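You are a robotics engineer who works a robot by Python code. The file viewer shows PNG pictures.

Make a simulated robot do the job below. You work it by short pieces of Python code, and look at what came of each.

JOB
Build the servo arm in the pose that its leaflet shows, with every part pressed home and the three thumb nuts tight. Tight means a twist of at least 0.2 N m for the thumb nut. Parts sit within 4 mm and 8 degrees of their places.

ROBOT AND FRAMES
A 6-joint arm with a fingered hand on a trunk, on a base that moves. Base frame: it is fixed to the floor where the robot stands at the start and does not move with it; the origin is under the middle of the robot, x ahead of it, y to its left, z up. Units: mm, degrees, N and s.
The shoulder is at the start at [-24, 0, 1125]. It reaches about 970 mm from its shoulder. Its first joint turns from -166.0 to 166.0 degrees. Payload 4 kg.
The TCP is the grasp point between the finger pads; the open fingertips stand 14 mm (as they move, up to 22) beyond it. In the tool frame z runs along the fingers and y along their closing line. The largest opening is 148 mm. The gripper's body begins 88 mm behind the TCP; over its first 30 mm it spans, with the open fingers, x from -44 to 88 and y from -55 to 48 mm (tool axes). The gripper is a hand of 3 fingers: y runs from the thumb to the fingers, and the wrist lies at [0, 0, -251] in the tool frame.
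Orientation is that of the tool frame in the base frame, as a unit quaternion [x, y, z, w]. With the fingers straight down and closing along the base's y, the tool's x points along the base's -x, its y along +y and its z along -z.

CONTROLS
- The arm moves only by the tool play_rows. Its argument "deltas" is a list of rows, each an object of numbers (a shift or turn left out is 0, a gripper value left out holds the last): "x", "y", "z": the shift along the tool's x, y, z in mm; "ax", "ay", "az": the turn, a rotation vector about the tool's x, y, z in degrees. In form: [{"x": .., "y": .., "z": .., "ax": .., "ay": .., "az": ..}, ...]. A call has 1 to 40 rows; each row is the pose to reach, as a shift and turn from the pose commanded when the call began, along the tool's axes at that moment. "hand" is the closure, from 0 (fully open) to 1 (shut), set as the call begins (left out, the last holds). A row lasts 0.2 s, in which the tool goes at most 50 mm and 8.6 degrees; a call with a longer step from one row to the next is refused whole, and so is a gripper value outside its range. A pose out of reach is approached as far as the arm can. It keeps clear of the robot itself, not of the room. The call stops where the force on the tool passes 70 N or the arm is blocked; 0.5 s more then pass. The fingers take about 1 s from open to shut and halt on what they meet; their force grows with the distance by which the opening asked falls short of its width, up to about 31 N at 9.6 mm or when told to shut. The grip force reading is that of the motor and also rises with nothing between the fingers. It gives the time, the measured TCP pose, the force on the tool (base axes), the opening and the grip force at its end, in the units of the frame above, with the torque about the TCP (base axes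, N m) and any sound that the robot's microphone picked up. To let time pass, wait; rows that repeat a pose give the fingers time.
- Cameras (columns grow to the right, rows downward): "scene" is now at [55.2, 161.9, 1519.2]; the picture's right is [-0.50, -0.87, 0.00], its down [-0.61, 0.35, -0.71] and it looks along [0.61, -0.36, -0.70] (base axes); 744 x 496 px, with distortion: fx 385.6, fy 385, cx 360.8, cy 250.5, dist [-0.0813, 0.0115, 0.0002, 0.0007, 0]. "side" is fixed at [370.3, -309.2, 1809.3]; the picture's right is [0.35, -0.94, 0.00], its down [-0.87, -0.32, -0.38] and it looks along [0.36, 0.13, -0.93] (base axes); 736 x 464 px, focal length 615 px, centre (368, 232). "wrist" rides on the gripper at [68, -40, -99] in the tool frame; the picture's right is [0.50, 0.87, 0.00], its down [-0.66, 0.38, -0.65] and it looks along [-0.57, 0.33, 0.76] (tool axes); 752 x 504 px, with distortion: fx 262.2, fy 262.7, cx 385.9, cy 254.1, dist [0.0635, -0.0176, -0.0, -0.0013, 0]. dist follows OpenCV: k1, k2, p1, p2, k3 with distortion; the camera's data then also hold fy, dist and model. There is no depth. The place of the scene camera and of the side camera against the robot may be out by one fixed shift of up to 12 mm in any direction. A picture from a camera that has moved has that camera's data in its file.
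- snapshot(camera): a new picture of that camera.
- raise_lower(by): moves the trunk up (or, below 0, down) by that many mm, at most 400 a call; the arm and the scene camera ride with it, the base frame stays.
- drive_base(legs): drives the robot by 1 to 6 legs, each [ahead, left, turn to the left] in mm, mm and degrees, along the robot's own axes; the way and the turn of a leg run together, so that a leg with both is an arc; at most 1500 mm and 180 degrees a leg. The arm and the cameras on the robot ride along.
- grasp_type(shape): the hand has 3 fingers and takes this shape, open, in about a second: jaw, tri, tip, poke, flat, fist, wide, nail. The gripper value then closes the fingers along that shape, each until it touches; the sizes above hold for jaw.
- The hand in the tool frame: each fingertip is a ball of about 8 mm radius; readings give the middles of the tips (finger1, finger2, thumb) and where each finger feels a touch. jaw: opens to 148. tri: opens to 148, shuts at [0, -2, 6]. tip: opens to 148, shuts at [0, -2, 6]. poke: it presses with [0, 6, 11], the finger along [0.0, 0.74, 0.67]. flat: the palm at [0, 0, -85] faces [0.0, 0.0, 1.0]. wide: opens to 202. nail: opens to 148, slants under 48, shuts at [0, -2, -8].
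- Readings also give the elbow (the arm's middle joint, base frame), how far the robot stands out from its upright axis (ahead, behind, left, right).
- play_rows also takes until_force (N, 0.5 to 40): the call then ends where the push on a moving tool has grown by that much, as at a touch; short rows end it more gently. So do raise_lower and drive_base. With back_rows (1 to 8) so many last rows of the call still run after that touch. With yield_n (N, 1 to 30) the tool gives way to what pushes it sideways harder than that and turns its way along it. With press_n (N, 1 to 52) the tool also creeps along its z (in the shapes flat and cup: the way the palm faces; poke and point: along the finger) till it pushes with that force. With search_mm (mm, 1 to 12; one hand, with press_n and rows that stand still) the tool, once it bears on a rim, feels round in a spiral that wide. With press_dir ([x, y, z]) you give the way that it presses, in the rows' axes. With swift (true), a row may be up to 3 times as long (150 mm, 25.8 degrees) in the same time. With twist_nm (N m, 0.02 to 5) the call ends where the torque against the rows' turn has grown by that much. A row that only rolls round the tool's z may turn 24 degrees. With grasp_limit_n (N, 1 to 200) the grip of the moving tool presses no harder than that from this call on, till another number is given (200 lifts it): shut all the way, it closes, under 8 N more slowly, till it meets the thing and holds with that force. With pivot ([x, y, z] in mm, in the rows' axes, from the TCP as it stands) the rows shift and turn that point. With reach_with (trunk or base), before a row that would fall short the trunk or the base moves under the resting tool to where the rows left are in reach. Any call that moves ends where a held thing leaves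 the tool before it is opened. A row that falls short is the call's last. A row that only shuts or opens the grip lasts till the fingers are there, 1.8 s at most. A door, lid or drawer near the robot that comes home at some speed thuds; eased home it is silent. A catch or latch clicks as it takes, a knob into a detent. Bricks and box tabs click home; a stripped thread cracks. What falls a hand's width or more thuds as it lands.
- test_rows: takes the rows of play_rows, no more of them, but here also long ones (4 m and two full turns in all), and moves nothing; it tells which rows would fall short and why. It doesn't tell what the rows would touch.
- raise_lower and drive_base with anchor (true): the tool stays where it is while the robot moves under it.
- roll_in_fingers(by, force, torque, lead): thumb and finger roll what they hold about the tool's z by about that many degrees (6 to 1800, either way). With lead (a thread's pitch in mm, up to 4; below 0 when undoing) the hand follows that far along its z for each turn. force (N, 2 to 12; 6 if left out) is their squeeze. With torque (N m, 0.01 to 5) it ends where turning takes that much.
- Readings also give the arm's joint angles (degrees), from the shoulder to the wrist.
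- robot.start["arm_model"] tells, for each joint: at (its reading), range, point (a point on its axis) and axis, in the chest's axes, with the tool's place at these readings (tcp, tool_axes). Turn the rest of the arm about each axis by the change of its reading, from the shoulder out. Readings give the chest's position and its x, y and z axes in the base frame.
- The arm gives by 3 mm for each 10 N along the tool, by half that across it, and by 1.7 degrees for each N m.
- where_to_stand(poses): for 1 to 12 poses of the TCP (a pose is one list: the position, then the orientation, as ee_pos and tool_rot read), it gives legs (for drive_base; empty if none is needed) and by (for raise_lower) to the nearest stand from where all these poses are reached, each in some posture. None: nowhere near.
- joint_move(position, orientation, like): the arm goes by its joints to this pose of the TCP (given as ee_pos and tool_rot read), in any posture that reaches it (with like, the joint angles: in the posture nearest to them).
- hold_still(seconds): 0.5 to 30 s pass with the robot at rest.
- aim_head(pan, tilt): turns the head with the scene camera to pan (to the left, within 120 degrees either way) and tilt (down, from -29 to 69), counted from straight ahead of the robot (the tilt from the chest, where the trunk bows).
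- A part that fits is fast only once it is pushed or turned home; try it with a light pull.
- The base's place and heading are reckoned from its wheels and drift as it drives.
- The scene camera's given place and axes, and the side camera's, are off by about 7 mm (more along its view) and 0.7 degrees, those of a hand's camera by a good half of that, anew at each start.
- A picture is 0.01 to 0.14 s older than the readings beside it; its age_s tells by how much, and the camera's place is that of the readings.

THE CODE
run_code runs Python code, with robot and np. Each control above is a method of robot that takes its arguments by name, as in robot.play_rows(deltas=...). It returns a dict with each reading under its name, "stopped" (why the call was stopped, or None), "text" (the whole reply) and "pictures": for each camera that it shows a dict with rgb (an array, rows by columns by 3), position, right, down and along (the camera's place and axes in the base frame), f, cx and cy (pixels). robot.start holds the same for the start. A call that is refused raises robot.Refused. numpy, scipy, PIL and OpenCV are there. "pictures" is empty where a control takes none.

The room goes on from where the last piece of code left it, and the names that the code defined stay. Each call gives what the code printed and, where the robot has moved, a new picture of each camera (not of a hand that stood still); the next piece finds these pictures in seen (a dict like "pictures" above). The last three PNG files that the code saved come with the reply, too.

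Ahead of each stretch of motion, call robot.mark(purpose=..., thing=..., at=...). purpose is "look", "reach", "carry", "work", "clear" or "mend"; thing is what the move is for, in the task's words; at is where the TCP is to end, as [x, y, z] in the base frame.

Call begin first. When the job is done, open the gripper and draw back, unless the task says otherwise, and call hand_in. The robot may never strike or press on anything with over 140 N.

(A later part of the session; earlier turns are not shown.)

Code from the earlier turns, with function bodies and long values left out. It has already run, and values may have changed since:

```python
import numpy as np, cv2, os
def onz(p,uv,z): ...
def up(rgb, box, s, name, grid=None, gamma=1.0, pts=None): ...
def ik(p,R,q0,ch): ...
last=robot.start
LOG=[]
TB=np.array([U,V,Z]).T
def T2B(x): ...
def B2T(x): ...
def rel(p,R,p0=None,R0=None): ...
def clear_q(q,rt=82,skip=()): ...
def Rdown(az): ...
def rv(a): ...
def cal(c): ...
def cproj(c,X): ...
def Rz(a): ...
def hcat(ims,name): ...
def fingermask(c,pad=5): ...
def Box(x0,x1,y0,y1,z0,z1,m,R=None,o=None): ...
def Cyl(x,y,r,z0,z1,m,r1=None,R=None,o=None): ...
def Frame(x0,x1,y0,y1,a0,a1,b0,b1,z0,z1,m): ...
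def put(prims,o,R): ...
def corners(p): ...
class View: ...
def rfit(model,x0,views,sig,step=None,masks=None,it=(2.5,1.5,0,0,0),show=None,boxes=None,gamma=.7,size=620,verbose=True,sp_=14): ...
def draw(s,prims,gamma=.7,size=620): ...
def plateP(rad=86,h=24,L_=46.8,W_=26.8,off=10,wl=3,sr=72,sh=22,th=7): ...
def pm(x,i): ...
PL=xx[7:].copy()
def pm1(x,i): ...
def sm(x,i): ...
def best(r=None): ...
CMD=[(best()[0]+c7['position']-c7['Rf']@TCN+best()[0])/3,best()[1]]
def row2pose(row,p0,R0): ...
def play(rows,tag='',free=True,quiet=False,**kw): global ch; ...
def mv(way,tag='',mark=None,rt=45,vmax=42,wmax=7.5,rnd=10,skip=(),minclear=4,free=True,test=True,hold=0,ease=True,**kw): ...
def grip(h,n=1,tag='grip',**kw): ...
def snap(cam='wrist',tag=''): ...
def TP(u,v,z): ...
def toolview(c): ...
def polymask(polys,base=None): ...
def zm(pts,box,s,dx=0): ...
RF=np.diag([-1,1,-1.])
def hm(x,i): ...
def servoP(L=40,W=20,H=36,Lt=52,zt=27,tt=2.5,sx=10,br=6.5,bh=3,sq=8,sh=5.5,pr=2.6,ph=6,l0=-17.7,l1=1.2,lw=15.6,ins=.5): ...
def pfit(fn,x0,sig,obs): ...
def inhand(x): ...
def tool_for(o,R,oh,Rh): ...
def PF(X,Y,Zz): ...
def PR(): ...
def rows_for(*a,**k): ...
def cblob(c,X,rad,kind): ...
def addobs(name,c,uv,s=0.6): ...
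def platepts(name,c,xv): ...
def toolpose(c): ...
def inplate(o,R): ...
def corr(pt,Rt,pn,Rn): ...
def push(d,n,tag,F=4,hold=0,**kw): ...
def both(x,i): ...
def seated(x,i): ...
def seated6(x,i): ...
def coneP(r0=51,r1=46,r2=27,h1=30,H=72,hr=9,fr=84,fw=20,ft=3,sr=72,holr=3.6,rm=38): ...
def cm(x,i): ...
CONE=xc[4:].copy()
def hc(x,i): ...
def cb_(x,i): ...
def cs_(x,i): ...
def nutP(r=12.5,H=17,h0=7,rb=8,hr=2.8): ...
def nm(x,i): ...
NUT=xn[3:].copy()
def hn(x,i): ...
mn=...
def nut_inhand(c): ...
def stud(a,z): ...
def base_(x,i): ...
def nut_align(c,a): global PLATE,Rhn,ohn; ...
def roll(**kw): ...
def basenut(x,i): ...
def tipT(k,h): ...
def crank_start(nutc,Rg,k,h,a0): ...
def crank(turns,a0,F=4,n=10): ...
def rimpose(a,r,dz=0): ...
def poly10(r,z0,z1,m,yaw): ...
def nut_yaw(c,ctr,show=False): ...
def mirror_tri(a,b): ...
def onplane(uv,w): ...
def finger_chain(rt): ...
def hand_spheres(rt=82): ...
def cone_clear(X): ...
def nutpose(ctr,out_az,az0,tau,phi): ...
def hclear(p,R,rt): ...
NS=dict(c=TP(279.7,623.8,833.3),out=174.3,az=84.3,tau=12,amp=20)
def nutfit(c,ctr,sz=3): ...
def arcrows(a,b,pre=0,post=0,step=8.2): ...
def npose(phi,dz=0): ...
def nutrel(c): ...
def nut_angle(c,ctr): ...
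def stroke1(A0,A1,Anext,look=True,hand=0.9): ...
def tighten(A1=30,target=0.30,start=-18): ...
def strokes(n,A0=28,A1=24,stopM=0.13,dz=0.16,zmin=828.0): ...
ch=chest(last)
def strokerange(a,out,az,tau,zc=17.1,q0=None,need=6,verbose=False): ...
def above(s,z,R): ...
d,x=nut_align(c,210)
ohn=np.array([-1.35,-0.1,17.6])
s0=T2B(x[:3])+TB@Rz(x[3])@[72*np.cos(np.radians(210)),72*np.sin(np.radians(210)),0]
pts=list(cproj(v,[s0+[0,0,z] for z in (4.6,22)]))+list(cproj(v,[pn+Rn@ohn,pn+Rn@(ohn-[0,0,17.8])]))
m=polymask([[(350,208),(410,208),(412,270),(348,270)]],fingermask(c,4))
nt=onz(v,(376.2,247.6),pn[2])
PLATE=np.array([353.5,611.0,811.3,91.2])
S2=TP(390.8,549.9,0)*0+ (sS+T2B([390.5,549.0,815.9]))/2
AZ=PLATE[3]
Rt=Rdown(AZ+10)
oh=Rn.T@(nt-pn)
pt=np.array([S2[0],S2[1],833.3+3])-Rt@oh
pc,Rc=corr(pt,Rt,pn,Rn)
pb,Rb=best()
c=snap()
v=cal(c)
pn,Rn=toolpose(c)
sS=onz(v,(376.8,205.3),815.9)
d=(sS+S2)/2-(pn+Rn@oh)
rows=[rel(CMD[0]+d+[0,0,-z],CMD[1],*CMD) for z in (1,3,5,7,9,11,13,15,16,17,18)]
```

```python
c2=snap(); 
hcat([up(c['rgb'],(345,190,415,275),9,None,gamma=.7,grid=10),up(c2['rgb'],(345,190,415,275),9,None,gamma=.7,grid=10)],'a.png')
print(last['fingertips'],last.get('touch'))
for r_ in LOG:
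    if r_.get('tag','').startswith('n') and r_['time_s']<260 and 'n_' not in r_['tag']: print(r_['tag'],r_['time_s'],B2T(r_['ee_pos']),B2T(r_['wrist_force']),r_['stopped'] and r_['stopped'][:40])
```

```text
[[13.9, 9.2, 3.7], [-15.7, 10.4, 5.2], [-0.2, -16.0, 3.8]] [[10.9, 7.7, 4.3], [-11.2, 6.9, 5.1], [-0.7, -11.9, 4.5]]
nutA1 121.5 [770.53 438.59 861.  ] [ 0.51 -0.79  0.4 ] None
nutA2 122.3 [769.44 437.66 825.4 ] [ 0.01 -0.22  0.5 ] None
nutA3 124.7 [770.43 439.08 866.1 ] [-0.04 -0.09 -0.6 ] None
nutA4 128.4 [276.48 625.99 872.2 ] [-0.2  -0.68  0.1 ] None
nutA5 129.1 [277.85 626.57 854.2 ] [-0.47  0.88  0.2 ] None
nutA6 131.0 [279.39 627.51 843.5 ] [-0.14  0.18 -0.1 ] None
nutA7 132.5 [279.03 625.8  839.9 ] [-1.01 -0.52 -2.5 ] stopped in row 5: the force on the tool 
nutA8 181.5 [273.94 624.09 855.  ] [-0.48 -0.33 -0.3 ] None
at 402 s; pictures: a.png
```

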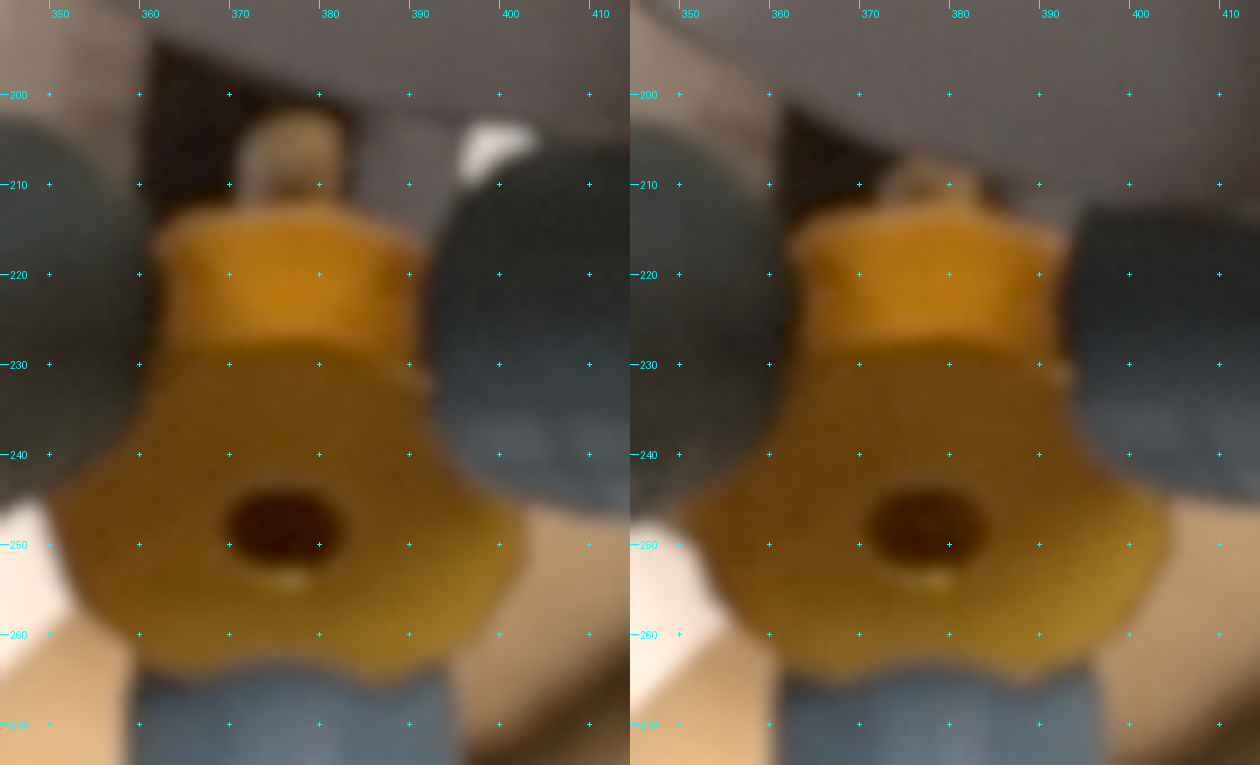

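```python
d=CMD[1]@np.array([.5,.87,0])*0.6; d[2]=0
rows=[rel(CMD[0]+d+[0,0,-z],CMD[1],*CMD) for z in (0.5,1.5,2.5,3.5,5,6.5,8,9.5,11,12,13,14)]
r=play(rows,'n2_on2',free=False,until_force=4); print(r['fingertips'])
c2=snap(); up(c2['rgb'],(345,190,415,275),9,'a.png',gamma=.7,grid=10)
```

```text
[n2_on2] t=402.8 T [390.67 551.11 850.97] dev [ 0.15 -0.3  14.05] F(T) [-0.1 -0.   1.6] M(T) [-0.02  0.02  0.01] open 24.5 grip 30.3 q [-15  41  92  -3  39  93]
   STOP: stopped in row 4: the force on the tool changed by as much as was asked; the commanded pose now lies on the row's line, as far along as the tool got
[[13.9, 9.2, 3.7], [-15.7, 10.4, 5.2], [-0.2, -16.0, 3.8]]
at 403 s; pictures: scene, wrist, side, a.png
```

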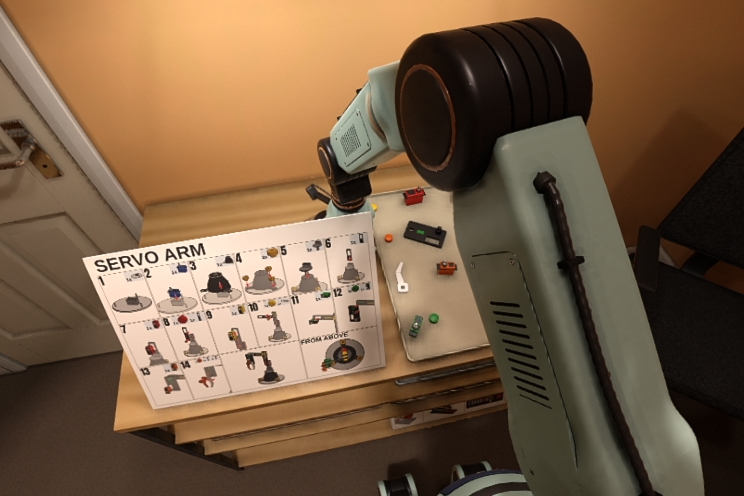

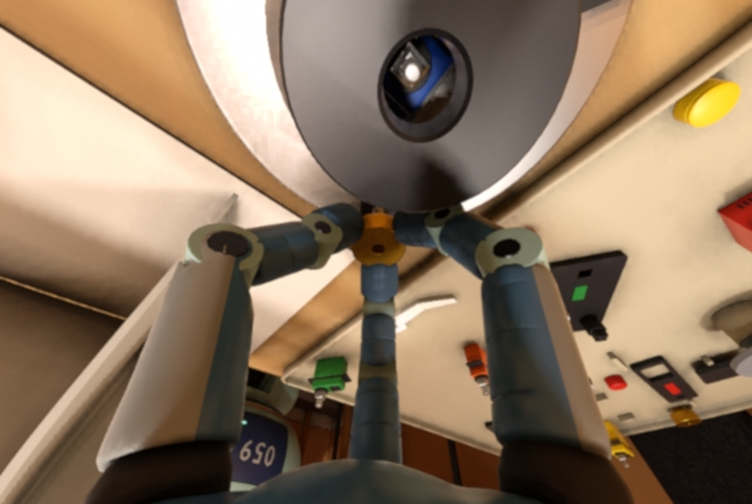

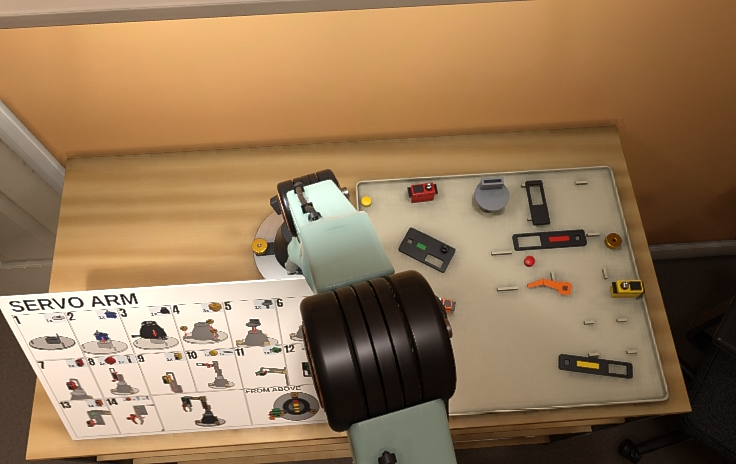

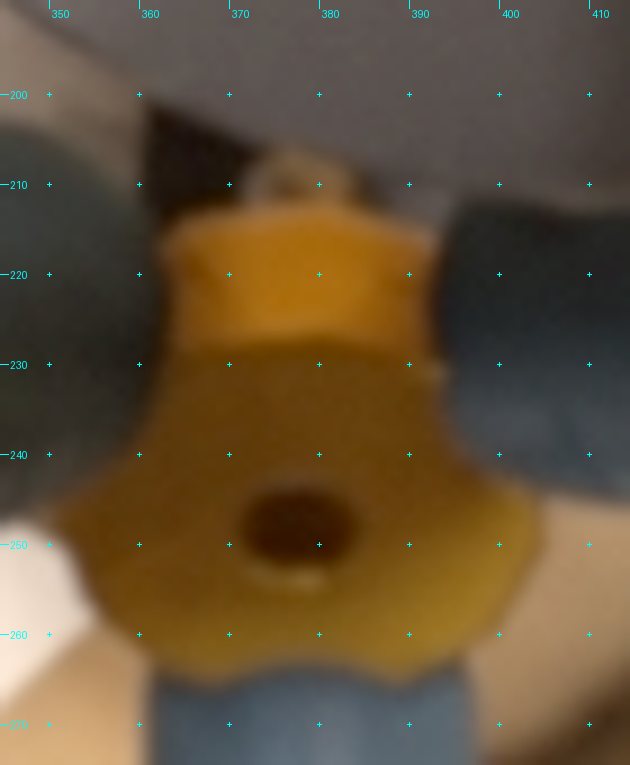

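```python
v=cal(c2); pn,Rn=toolpose(c2)
tv=toolview(c2)
for sg in ([1,1,.3,.5,.5],[1,1,1,4,4]):
    xx=rfit(hn,[-1,0.5,0,0,0],[tv],sg,step=[.25]*3+[1,1],masks=[mn],it=(1,.5,0,0,0),show='a.png'); R=rv(np.r_[xx[3:5],0])@RF
    print('bottom',B2T(pn+Rn@(xx[:3]-R@[0,0,NUT[1]])),'top',B2T(pn+Rn@xx[:3]))
print('top by hole',B2T(onz(v,(377.8,248.3),pn[2])))
print('stud',B2T(onz(v,(377.8,209.8),815.9)),B2T(onz(v,(377.8,206.2),815.9)))
m=polymask([[(350,208),(410,208),(412,270),(348,270)]],fingermask(c2,4))
x2=rfit(lambda x,i:put(plateP(*PL),T2B(x[:3]),TB@Rz(x[3]))+put(coneP(*CONE),T2B(x[:3]+np.r_[x[4:6],0]),TB@Rz(x[3]+90)),np.r_[PLATE,0,0],[v],[2,2,.2,1,1,1],masks=[m],it=(1,.5,0,0))
print(x2[:2]+72*np.array([np.cos(np.radians(x2[3]+210)),np.sin(np.radians(x2[3]+210))]))
```

```text
fit [-1.68  0.75 -0.17  0.04  0.23] 
   +- [0.21 0.13 0.22 0.47 0.47] res [10.7] last step 0.07
bottom [391.24 550.46 833.46] top [391.3  550.34 851.28]
fit [-1.68  0.61 -0.68  0.54  4.9 ] 
   +- [0.27 0.15 0.35 0.98 0.81] res [10.2] last step 0.22
bottom [390.68 551.82 834.05] top [391.17 550.3  851.8 ]
top by hole [391.8  549.9  851.12]
stud [391.05 549.63 815.9 ] [389.51 551.46 815.9 ]
fit [352.71 610.57 812.09  91.29   1.18  -0.2 ] 
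   +- [0.03 0.04 0.02 0.05 0.03 0.04] res [9.8] last step 0.12
[390.11 549.04]
at 403 s; pictures: a.png
```

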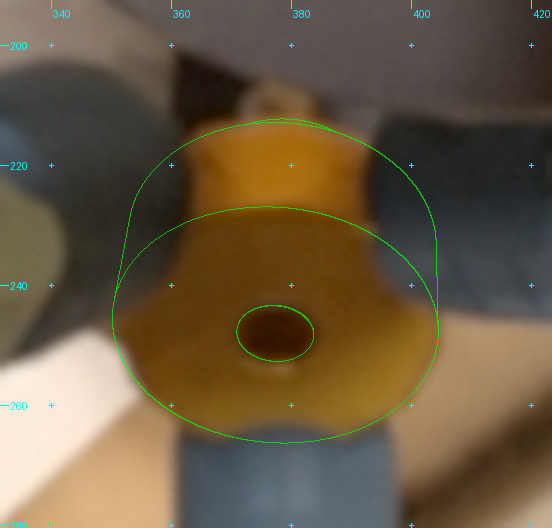

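```python
rows=[rel(CMD[0]+T2B([-.5*s,-1.4*s,z]),CMD[1],*CMD) for s,z in ((.5,.3),(1,.3),(1,0),(1,-1),(1,-2),(1,-3.5),(1,-5),(1,-6.5),(1,-8),(1,-9.5),(1,-11),(1,-12),(1,-13),(1,-14))]
r=play(rows,'n2_on3',free=False,until_force=4); print(r['fingertips'])
c2=snap(); up(c2['rgb'],(345,190,415,275),9,'a.png',gamma=.7,grid=10)
```

```text
[n2_on3] t=406.1 T [390.6  550.22 837.65] dev [0.42 0.51 1.16] F(T) [ 1.1 -0.6  2.9] M(T) [-0.01 -0.   -0.02] open 23.7 grip 28.5 q [-15  43  92  -3  38  93]
[[13.9, 9.2, 3.7], [-15.7, 10.4, 5.2], [-0.2, -16.0, 3.8]]
at 406 s; pictures: scene, wrist, side, a.png
```

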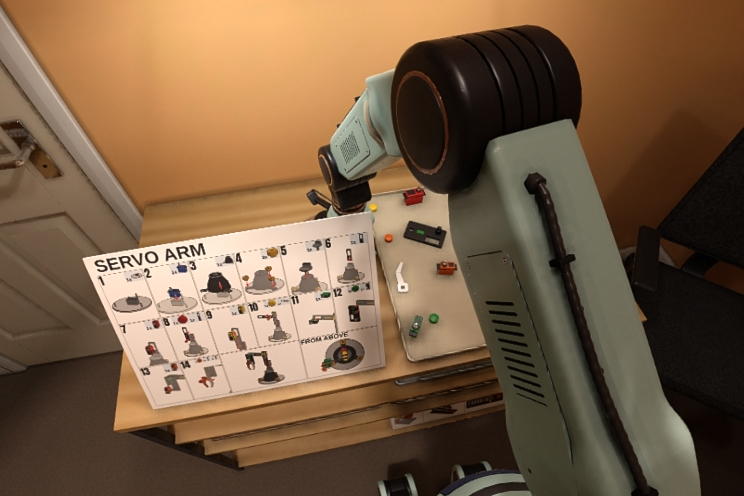

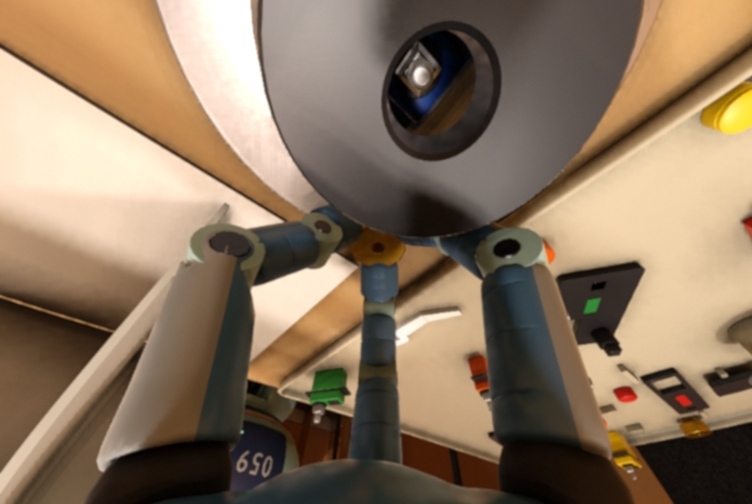

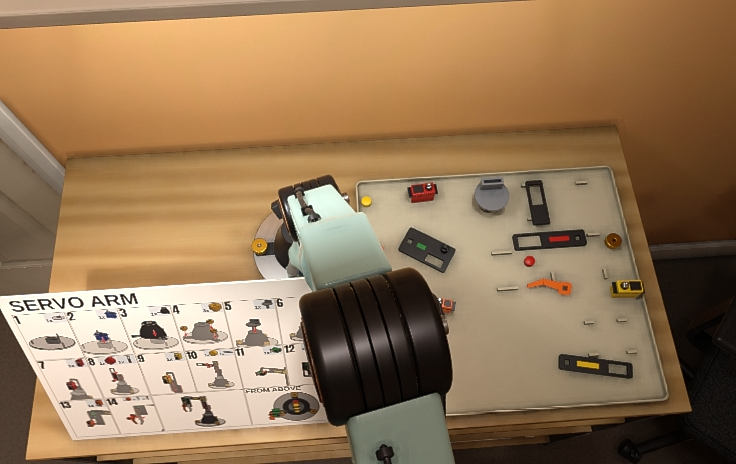

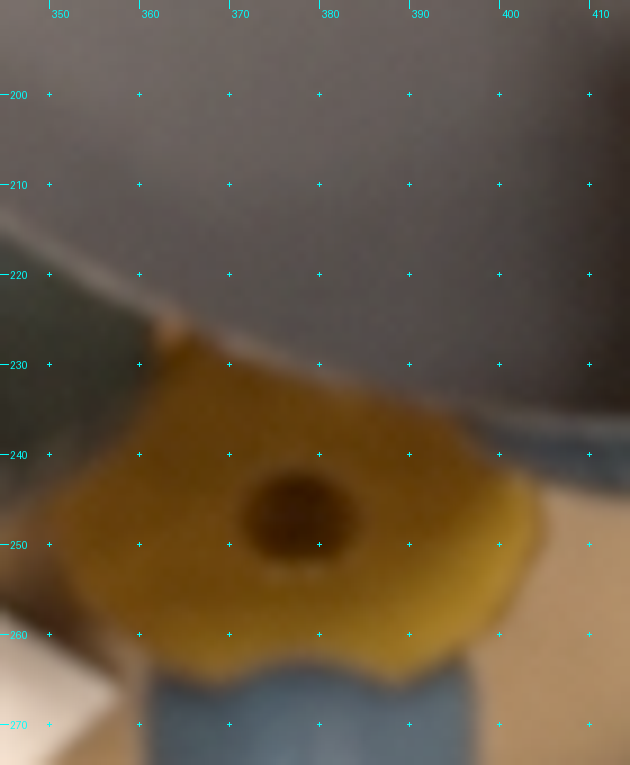

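```python
pn,Rn=toolpose(c2); print('nut top',B2T(onz(cal(c2),(377.8,247.0),pn[2]+.2)))
PLATE=np.array([353.5,610.9,811.3,91.3]); print(B2T(stud(210,0)))
def npose(phi,dz=0):
    p,R=nutpose(NS['c']+[0,0,NS.get('zo',1.0)+dz],NS['out'],NS['az'],NS['tau'],phi); return p-R@[-1.1,0.8,0],R
NS=dict(c=TP(390.8,549.6,828.4),out=1.3,az=91.3,tau=14,zo=-1.2)
for out,tau in ((1.3,14),(1.3,16),(-8,14),(-15,14),(10,14)):
    NS['out']=out;NS['tau']=tau; L=[]
    for ph in (-24,-20,-16,-12,16,20,24,28,32):
        p,R=npose(ph); q,e=ik(p,R,last['joint angles'],ch); cl=clear_q(q,24,skip=('cone','table','wall'))['leaflet']
        L.append((ph,round(float(hclear(p,R,19)),1),round(cl[0])))
    print(out,tau,L)
```

```text
nut top [391.36 549.57 838.17]
[390.91 549.38 811.3 ]
1.3 14 [(-24, -7.2, 44), (-20, -4.7, 43), (-16, -2.3, 41), (-12, 0.3, 40), (16, 0.9, 21), (20, -0.5, 17), (24, -2.0, 13), (28, -3.5, 9), (32, -4.9, 4)]
1.3 16 [(-24, -7.1, 49), (-20, -4.7, 47), (-16, -2.1, 46), (-12, 0.3, 44), (16, 1.4, 24), (20, 0.0, 19), (24, -1.2, 15), (28, -2.6, 10), (32, -4.0, 6)]
-8 14 [(-24, -6.4, 41), (-20, -4.0, 39), (-16, -1.5, 37), (-12, 0.8, 36), (16, 1.3, 11), (20, -0.1, 7), (24, -1.5, 3), (28, -3.0, -1), (32, -4.4, -5)]
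-15 14 [(-24, -5.6, 38), (-20, -3.3, 36), (-16, -0.9, 34), (-12, 1.2, 32), (16, 1.5, 4), (20, 0.0, 0), (24, -1.3, -5), (28, -2.7, -9), (32, -4.2, -13)]
10 14 [(-24, -8.0, 47), (-20, -5.6, 46), (-16, -3.0, 44), (-12, -0.4, 43), (16, 0.5, 29), (20, -1.1, 25), (24, -2.7, 22), (28, -4.2, 18), (32, -5.5, 14)]
at 406 s; pictures: none, as the robot has not moved
```

```python
def npose(phi,dz=0):
    p,R=nutpose(NS['c']+[0,0,NS.get('zo',1.0)+dz],NS['out'],NS['az'],NS['tau'],phi); return p-R@np.array(NS.get('off',[-1.1,0.8,0])),R
NS=dict(c=TP(391.0,549.5,828.4),out=-2,az=91.3,tau=15,zo=-0.6,off=[-.3,.2,0])
L=[]
for ph in (-18,-16,-14,20,22,24,26):
    p,R=npose(ph); q,e=ik(p,R,last['joint angles'],ch); cl=clear_q(q,24,skip=('cone','table','wall'))['leaflet']
    L.append((ph,round(float(hclear(p,R,18.3)),1),round(cl[0])))
print(L)
NS['c'][2]=832.7
robot.mark(purpose='work',thing='second thumb nut',at=[float(x) for x in npose(0)[0]])
# first part turn in the present grip, about the nut's axis
ax=np.r_[NS['c'][:2],CMD[0][2]]
rows=[rel(ax+Rz(-a)@(CMD[0]-ax)+[0,0,0.02*a],Rz(-a)@CMD[1],*CMD) for a in (8,16,24)]
r=play(rows,'n2_first',free=False)
def goto_phi(phi,hand,pre=1,tag='n_back'):
    rows,ab=rows_for([npose(phi)],CMD[0],CMD[1],vmax=20,wmax=8.0,ease=False)
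    return play([{'x':0.}]*pre+rows,tag,free=True,hand=hand)
r=goto_phi(-14,0.78); print(r.get('touch'))
def strokes(n,A0=28,A1=24,stopM=0.13,dz=0.16,zmin=828.0,ho=0.78):
    for k in range(n):
        NS['c'][2]=max(zmin,NS['c'][2]-dz)
        r=play(arcrows(-A0,A1,pre=1,post=0),'n_turn',free=False,quiet=True,hand=0.9)
        Mz=r['torque'][2]; F=B2T(r['wrist_force']); h=r.get('heard','')
        print('%d:%.2f'%(k,Mz),F.round(0),h,r['stopped'] or '',end=' ')
        if Mz>stopM or r['stopped'] or h or np.linalg.norm(F)>9: print(F); return False
        r=play(arcrows(A1,-A0,pre=1,post=0),'n_back',free=True,quiet=True,hand=ho)
        if r['stopped'] or 'heard' in r or 'touch' in r: print(r['stopped'],r.get('heard'),r.get('touch'))
        if r['stopped'] or 'heard' in r: return False
    return True
c=snap(); up(c['rgb'],(280,160,500,340),4,'a.png',gamma=.7,pts=cproj(cal(c),NS['c']+[0,0,5.2]))
```

```text
[(-18, -1.8, 43), (-16, -0.6, 42), (-14, 0.7, 42), (20, 1.4, 14), (22, 0.7, 12), (24, 0.0, 10), (26, -0.7, 7)]
[n2_first] t=407.2 T [391.16 549.85 837.07] dev [ 0.82 -0.18  0.1 ] F(T) [0.5 0.6 2. ] M(T) [ 0.01 -0.    0.02] open 23.7 grip 29.2 q [-15  43  92  -3  38 117]
[n_back] t=409.3 T [391.83 550.08 837.19] dev [-0.3   0.05 -0.27] F(T) [ 0.7 -1.2  0.8] M(T) [ 0.    0.01 -0.03] open 31.7 grip 0.0 q [-8 44 91 21 42 63]
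[[34.8, 13.5, -1.0], None, None]
at 409 s; pictures: scene, wrist, side, a.png
```

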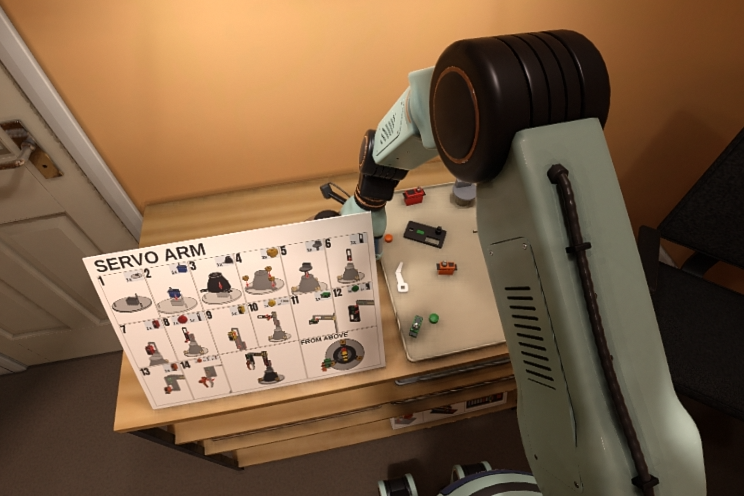

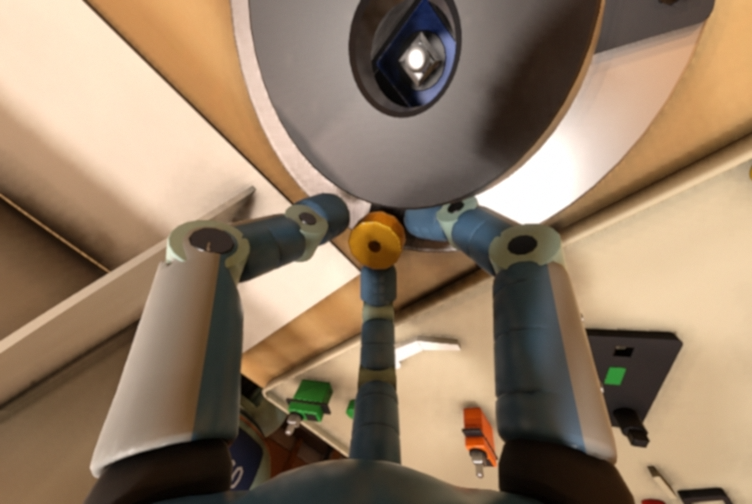

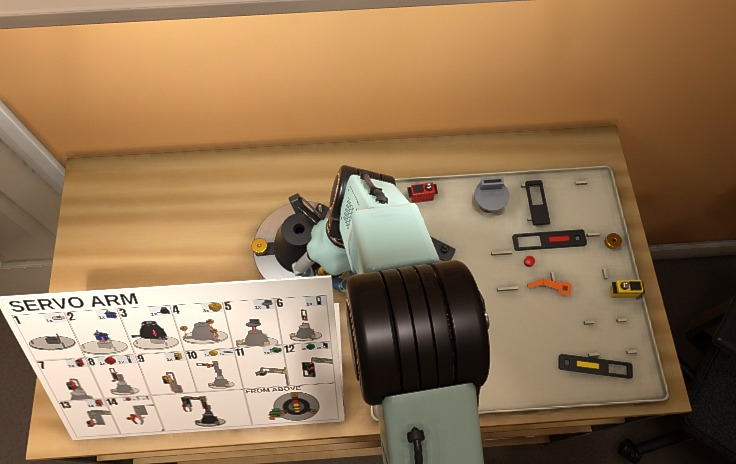

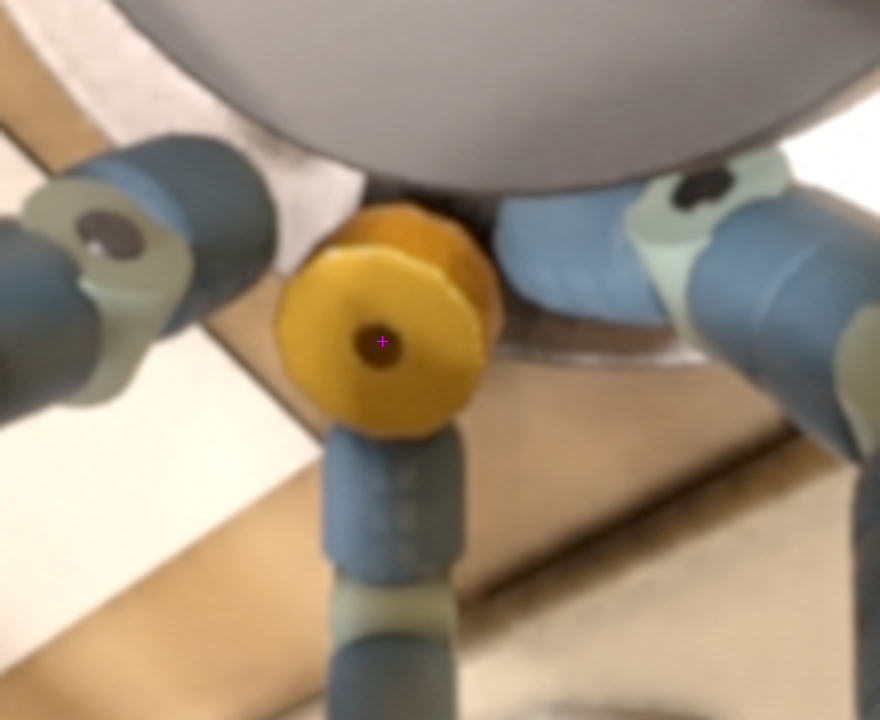

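```python
def arc2(a,b,first=2.0,step=8.3):
    s=np.sign(b-a); a1=a+s*first; n=int(np.ceil(abs(b-a1)/step))
    return [rel(*npose(a1+(b-a1)*k/n),*CMD) for k in range(0,n+1)]
def strokes2(n,A0,A1,stopM=0.12,dz=0.1,zmin=828.3,ho=0.78,a0=None,look=False):
    global NPHI
    for k in range(n):
        NS['c'][2]=max(zmin,NS['c'][2]-dz)
        r=play(arc2(-A0 if (a0 is None or k) else a0,A1,0.5),'n_turn',free=False,quiet=True,hand=0.9); NPHI=A1
        Mz=r['torque'][2]; F=B2T(r['wrist_force']); h=r.get('heard','')
        print('%d:%.2f(%.0f,%.0f,%.0f)'%(k,Mz,*F),h,r['stopped'] or '',end=' ')
        if Mz>stopM or r['stopped'] or h or np.linalg.norm(F)>8: return False
        r=play(arc2(A1,-A0,1.0),'n_back',free=True,quiet=True,hand=ho); NPHI=-A0
        if r['stopped'] or 'heard' in r or 'touch' in r: print('back',r['stopped'],r.get('heard'),r.get('touch'),B2T(r['wrist_force']).round(1))
        if r['stopped'] or 'heard' in r: return False
        if look: print('ang %.1f'%nut_angle(snap(),NS['c'])[0],end=' | ')
    return True
print(nut_angle(c,NS['c'])); t0=last['time_s']
strokes2(4,11,23,a0=-14,look=True); print(last['time_s']-t0)
c=snap(); ctr,_=nutfit(c,NS['c'],1); print(B2T(ctr),B2T(NS['c']))
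up(c['rgb'],(280,160,500,340),4,'a.png',gamma=.7,pts=cproj(cal(c),NS['c']+[0,0,5.2]))
```

```text
(np.float64(12.73378425054073), np.float64(0.13856633946800717))
0:0.05(-2,-0,0)   ang 24.7 | 1:0.01(4,-1,0)   ang 2.2 | 2:0.01(-2,3,0)   ang 15.2 | 3:0.05(-4,-1,-0)   ang 28.1 | 14.099999999999966
fit [391.07 549.59 833.23] 
   +- [0.08 0.2  0.36] res [7.8] last step 0.08
[391.07 549.59 833.23] [391.  549.5 832.3]
at 423 s; pictures: scene, wrist, side, a.png
```

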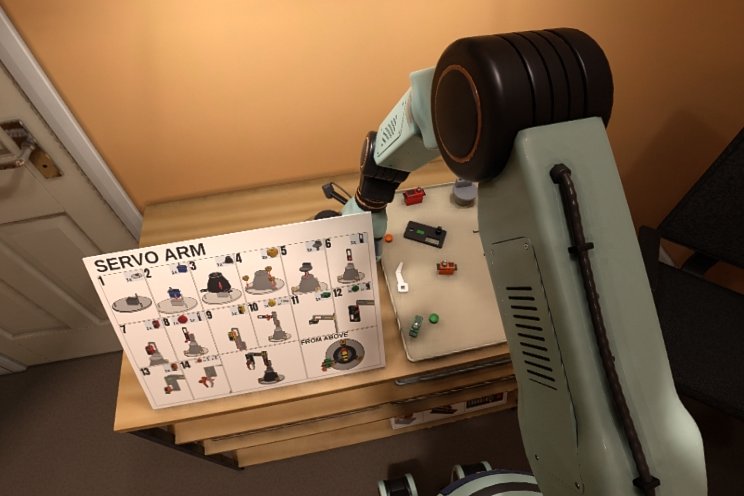

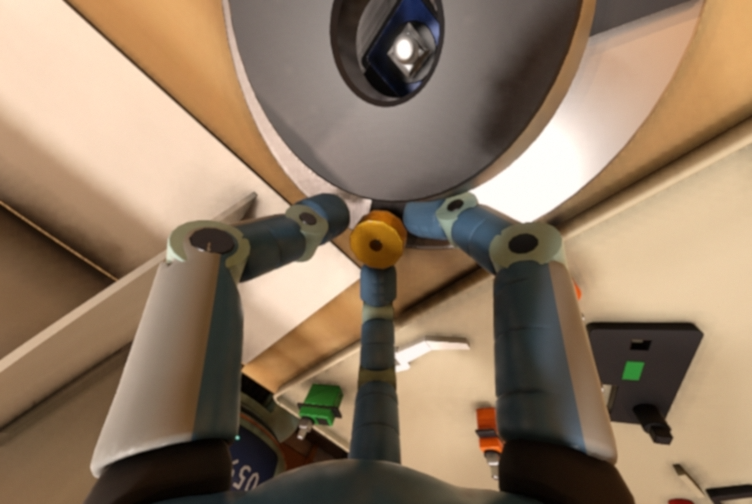

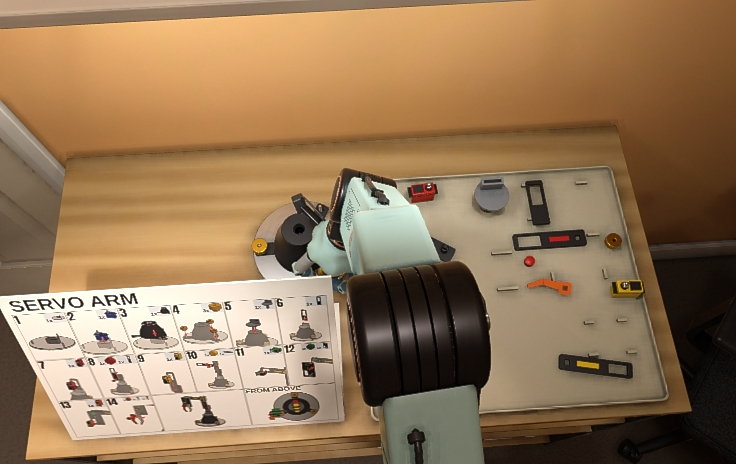

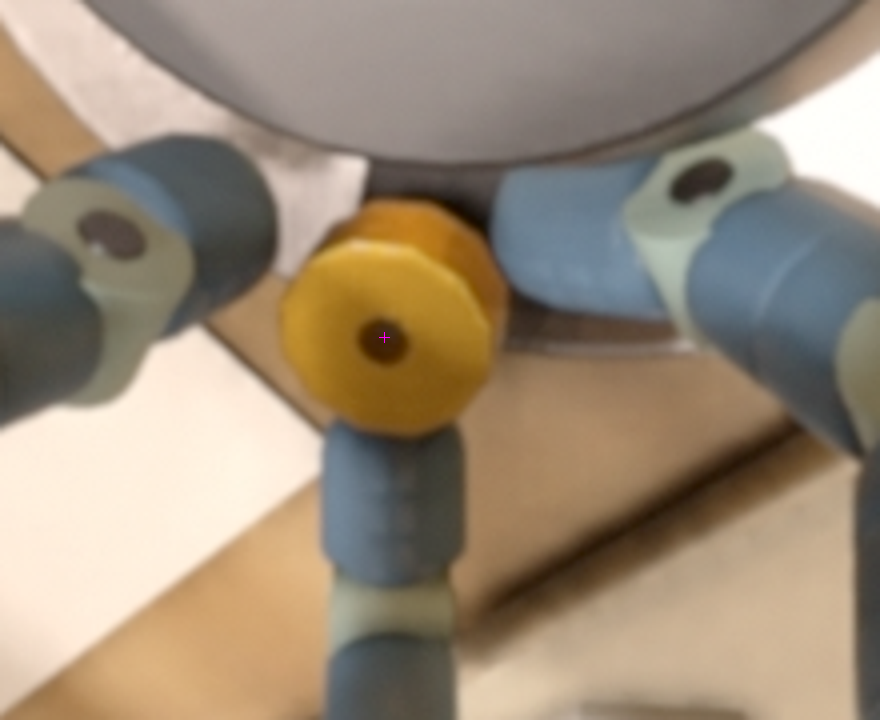

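```python
def strokes2(n,A0,A1,stopM=0.12,dz=0.1,zmin=828.3,ho=0.78,a0=None,look=False):
    global NPHI
    for k in range(n):
        NS['c'][2]=max(zmin,NS['c'][2]-dz)
        r=play(arcrows(-A0 if (a0 is None or k) else a0,A1,pre=1,step=8.5),'n_turn',free=False,quiet=True,hand=0.9); NPHI=A1
        Mz=r['torque'][2]; F=B2T(r['wrist_force']); h=r.get('heard','')
        print('%d:%.2f(%.0f,%.0f,%.0f)'%(k,Mz,*F),h,r['stopped'] or '',end=' ')
        if Mz>stopM or r['stopped'] or h or np.linalg.norm(F)>8: return False
        r=play(arcrows(A1,-A0,pre=1,step=8.5),'n_back',free=True,quiet=True,hand=ho); NPHI=-A0
        if r['stopped'] or 'heard' in r or 'touch' in r: print('back',r['stopped'],r.get('heard'),r.get('touch'),B2T(r['wrist_force']).round(1))
        if r['stopped'] or 'heard' in r: return False
        if look: print('ang %.1f'%nut_angle(snap(),NS['c'])[0],end=' | ')
    return True
NS['c'][2]=832.8
t0=last['time_s']
strokes2(4,11,22.8,look=True); print(last['time_s']-t0)
c=snap(); ctr,_=nutfit(c,NS['c'],1); print(B2T(ctr),B2T(NS['c']))
```

```text
0:0.03(0,2,-1)   ang 5.6 | 1:0.03(-2,-2,1)   back None None [None, None, [-0.4, -14.3, 5.2]] [-1.2  0.2  0.5]
ang 6.3 | 2:0.05(0,1,-3)   back None None [[11.8, 3.5, 6.6], None, [0.1, -12.9, 6.5]] [-0.5  0.4  0.3]
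ang 17.7 | 3:0.03(3,-0,-0)   back None None [[10.5, 6.8, 4.6], [-10.1, 9.0, 4.9], [0.1, -14.6, 4.6]] [-1.2 -2.2  3.9]
ang 26.0 | 14.900000000000034
fit [390.99 549.77 833.45] 
   +- [0.08 0.21 0.37] res [7.9] last step 0.18
[390.99 549.77 833.45] [391.  549.5 832.4]
at 438 s; pictures: scene, wrist, side
```

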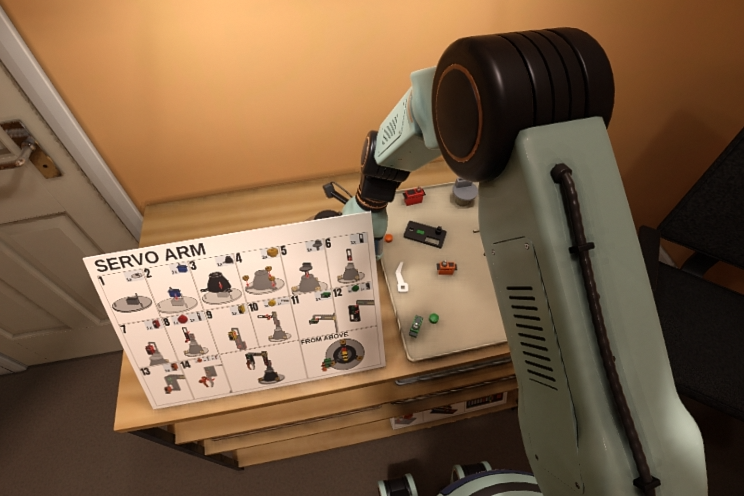

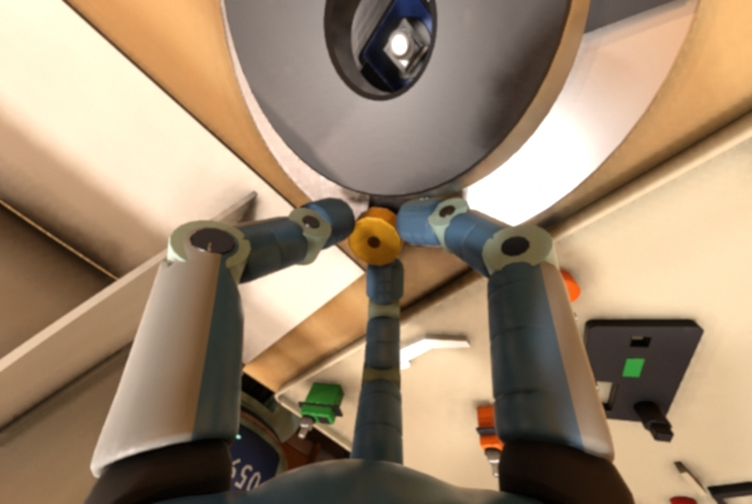

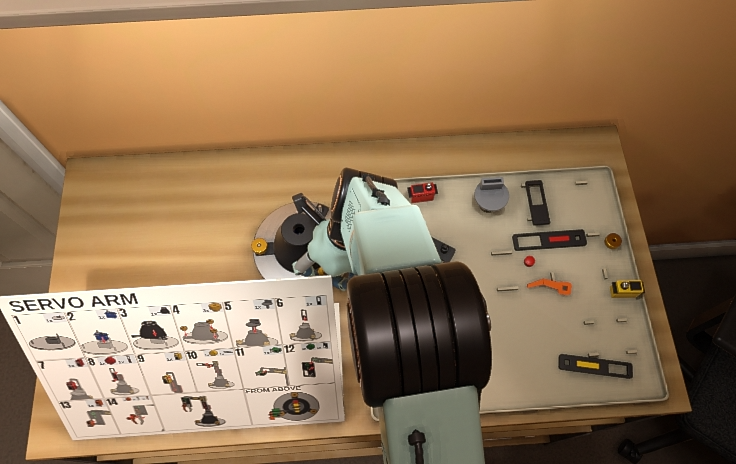

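```python
for r_ in LOG[-18:]:
    print(r_['tag'],r_['time_s'],r_['opening'],r_['grip_force'],np.round(np.hypot(*np.array(r_['fingertips'])[:,:2].T),1),B2T(r_['ee_pos']).round(1),r_['torque'][2],'touch' in r_)
print()
L=[r_ for r_ in LOG if r_.get('tag') in('n_turn','n_back') and r_['time_s']<388]
for r_ in L[:8]+L[-16:]:
    print(r_['tag'],r_['time_s'],r_['opening'],r_['grip_force'],np.round(np.hypot(*np.array(r_['fingertips'])[:,:2].T),1),B2T(r_['ee_pos']).round(1),r_['torque'][2],'touch' in r_)
print(last['text'])
```

```text
n2_first 407.2 23.7 29.2 [17.6 18.2 16. ] [390.2 550.6 837.7] 0.02 True
n_back 409.3 31.7 0.0 [23.1 24.8 23.6] [390.6 550.4 837.9] -0.03 True
n_turn 411.0 22.4 17.6 [15.7 19.5 16.8] [391.7 549.8 836.1] 0.05 True
n_back 412.5 32.9 0.2 [24.1 24.5 24. ] [392.3 551.7 838. ] 0.01 False
n_turn 414.9 23.6 28.7 [17.2 18.3 18.2] [392.3 549.7 838. ] 0.01 True
n_back 417.0 32.5 0.1 [23.7 23.7 24.4] [390.7 549.3 836.9] 0.02 False
n_turn 418.7 21.4 21.5 [17.  18.9 17.2] [390.9 549.4 835.6] 0.01 True
n_back 420.2 33.4 0.1 [24.5 23.  24. ] [392.7 550.  837.4] 0.02 False
n_turn 421.9 23.6 29.7 [17.4 18.4 17.2] [390.7 548.8 835.9] 0.05 True
n_back 423.4 32.5 0.1 [23.9 22.9 23.8] [391.3 550.1 836.6] 0.0 False
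n_turn 424.9 23.3 26.6 [16.4 19.2 16.9] [392.6 548.7 836.3] 0.03 True
n_back 427.0 33.8 0.0 [24.5 24.3 24.1] [391.6 549.9 837. ] 0.02 False
n_turn 428.4 24.6 31.2 [16.9 18.  18.7] [391.1 548.4 835.6] 0.03 True
n_back 430.4 31.7 0.1 [21.2 21.4 20.9] [392.2 550.  837.7] 0.0 True
n_turn 432.2 25.4 31.2 [16.3 17.1 17.8] [392.2 549.5 836. ] 0.05 True
n_back 434.1 31.8 0.1 [20.2 21.4 19.8] [391.4 549.6 839.2] -0.01 True
n_turn 435.6 27.4 31.2 [17.5 17.1 19.3] [393.3 548.6 838.6] 0.03 True
n_back 438.3 31.6 0.0 [19.5 19.4 20.8] [393.3 549.9 837.7] 0.0 True

n_turn 185.9 22.3 25.7 [16.6 19.1 16.1] [278.  626.7 839.9] 0.05 True
n_back 188.6 32.9 0.1 [25.1 25.3 24.4] [277.3 623.7 839.7] -0.06 False
n_turn 190.9 22.0 15.9 [17.2 19.4 16.8] [277.6 626.6 838.9] 0.02 True
n_back 193.1 32.1 0.2 [24.3 24.8 23.8] [277.3 624.5 839.7] 0.01 False
n_turn 195.5 23.0 26.0 [17.6 19.2 15.8] [277.4 627.5 838.1] 0.01 True
n_back 198.4 33.6 0.1 [24.1 24.8 24.8] [276.4 624.8 840.5] -0.01 False
n_turn 200.9 22.7 24.8 [16.5 20.8 16. ] [279.3 626.4 837.9] 0.05 True
n_back 203.2 34.8 0.1 [24.4 24.1 24.8] [278.1 624.7 839.3] 0.03 False
n_back 339.9 33.5 0.0 [24.1 24.1 23.3] [276.9 623.8 834.9] -0.04 True
n_turn 342.2 21.9 21.2 [15.9 19.  16.7] [277.6 626.5 836. ] 0.08 True
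n_back 345.1 33.9 0.1 [23.9 24.6 25. ] [276.9 623.5 835.6] -0.08 True
n_turn 347.4 23.8 27.0 [16.8 20.3 15.9] [279.5 625.6 834. ] 0.06 True
n_back 350.2 34.5 0.1 [24.9 24.3 25.5] [276.4 623.5 835.5] 0.0 True
n_turn 353.1 23.7 25.2 [16.6 19.9 17. ] [278.9 626.2 834.4] 0.05 True
n_back 356.0 34.2 0.0 [23.8 23.1 23.7] [277.6 623.8 834.2] -0.04 True
n_turn 358.9 24.2 31.1 [18.6 18.1 17.2] [278.6 625.8 835.3] 0.19 True
n_back 361.3 32.6 0.1 [24.5 23.9 24.1] [279.2 625.9 834.5] -0.03 False
n_back 369.2 33.1 0.0 [24.2 24.2 24.2] [276.8 624.4 835.7] -0.01 False
n_turn 371.2 23.1 26.2 [18.4 18.  16.8] [278.2 624.9 833.6] 0.05 True
n_back 373.9 34.4 0.1 [23.9 24.5 24.6] [277.1 624.3 834.6] -0.01 True
n_turn 376.2 23.5 28.8 [17.  17.8 17.4] [278.2 625.1 833.7] 0.06 True
n_back 378.8 33.3 0.3 [24.8 23.8 23.9] [277.1 621.2 834.9] -0.02 True
n_turn 381.3 23.5 28.3 [15.7 18.5 15.3] [278.9 627.2 833.8] 0.28 True
n_back 383.7 32.6 0.1 [23.5 25.  23.8] [278.6 624.1 834.2] 0.01 False
time_s: 438.3
ee_pos: [664.5, -124.6, 837.7]
tool_rot: [0.94, 0.315, -0.035, -0.127]
wrist_force: [-2.5, 0.2, 3.9]
torque: [0.03, 0.01, 0.0]
opening: 31.6
grip_force: 0.0
shape: tip
fingertips: [[17.0, 9.5, 3.8], [-14.5, 12.9, 3.2], [-0.1, -20.8, 4.5]]
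touch: [[10.5, 6.8, 4.6], [-10.1, 9.0, 4.9], [0.1, -14.6, 4.6]]
joint angles: [-8.2, 43.6, 0.0, 91.5, 21.7, 40.7, 65.5]
elbow: [494.9, -298.3, 1330.9]
joints allow a turn about the tool's z of: [100.0, -230.0]
trunk travel left (down, up): [-275.0, 42.0]
robot x, y, heading: [240.9, -440.9, 21.6]
stands out: [599.0, 278.0, 344.0, 260.0]
chest position: [190.2, -464.0, 1129.2]
chest axes: [[0.9227, 0.3622, -0.1319], [-0.3654, 0.9309, -0.0001], [0.1227, 0.0483, 0.9913]]
head pan, tilt: [-8.0, 55.0]
stops so far: 2
at 438 s; pictures: none, as the robot has not moved
```

```python
r=play([rel(*npose(-10),*CMD)],'n_back',hand=0.755); print(np.round(np.hypot(*np.array(r['fingertips'])[:,:2].T),1),r.get('touch'))
print('ang %.1f'%nut_angle(snap(),NS['c'])[0])
if 'touch' not in r or np.hypot(*np.array(r['fingertips'])[:,:2].T).mean()>23:
    t0=last['time_s']
    strokes2(3,11,22.8,look=True,ho=0.768,a0=-10); print(last['time_s']-t0)
    for r_ in LOG[-6:]:
        print(r_['tag'],r_['time_s'],r_['opening'],r_['grip_force'],np.round(np.hypot(*np.array(r_['fingertips'])[:,:2].T),1),B2T(r_['ee_pos']).round(1),r_['torque'][2],'touch' in r_)
    c=snap(); ctr,_=nutfit(c,NS['c'],1); print(B2T(ctr),B2T(NS['c']))
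```

```text
[n_back] t=439.8 T [391.73 548.73 837.35] dev [-0.43 -1.22  0.18] F(T) [ 0.  -0.1  1.9] M(T) [0.   0.01 0.  ] open 34.5 grip 0.2 q [-8 43 92 22 40 66]
[19.1 20.4 20. ] [[10.5, 7.1, 4.1], [-9.7, 10.2, 4.1], [0.4, -14.3, 5.0]]
ang 25.9
at 440 s; pictures: scene, wrist, side
```

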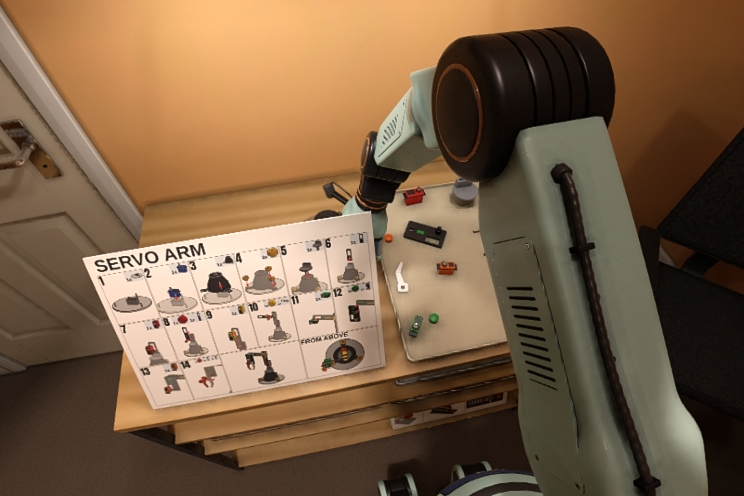

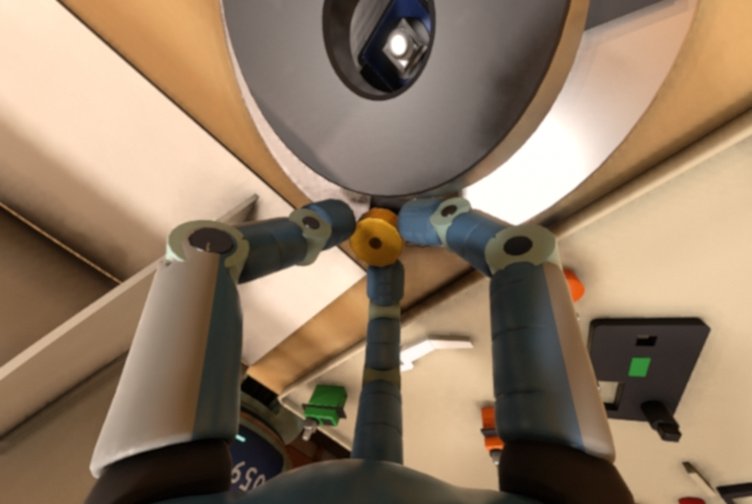

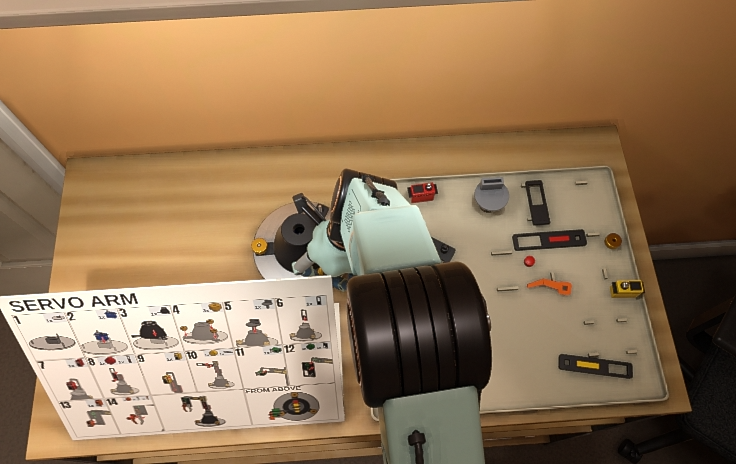

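```python
r=play(arcrows(-10,5),'n_free',hand=0.69); print(np.round(np.hypot(*np.array(r['fingertips'])[:,:2].T),1),r.get('touch'),r['fingertips']); NPHI=5
```

```text
[n_free] t=440.7 T [392.52 549.93 835.86] dev [ 0.28  0.29 -1.31] F(T) [0.5 0.4 0.3] M(T) [-0.01  0.04 -0.01] open 46.4 grip 0.1 q [-8 42 96 25 34 78]
[31.4 30.5 31.2] None [[27.5, 15.1, 6.3], [-26.5, 15.1, 5.6], [0.4, -31.2, 6.1]]
at 441 s; pictures: scene, wrist, side
```

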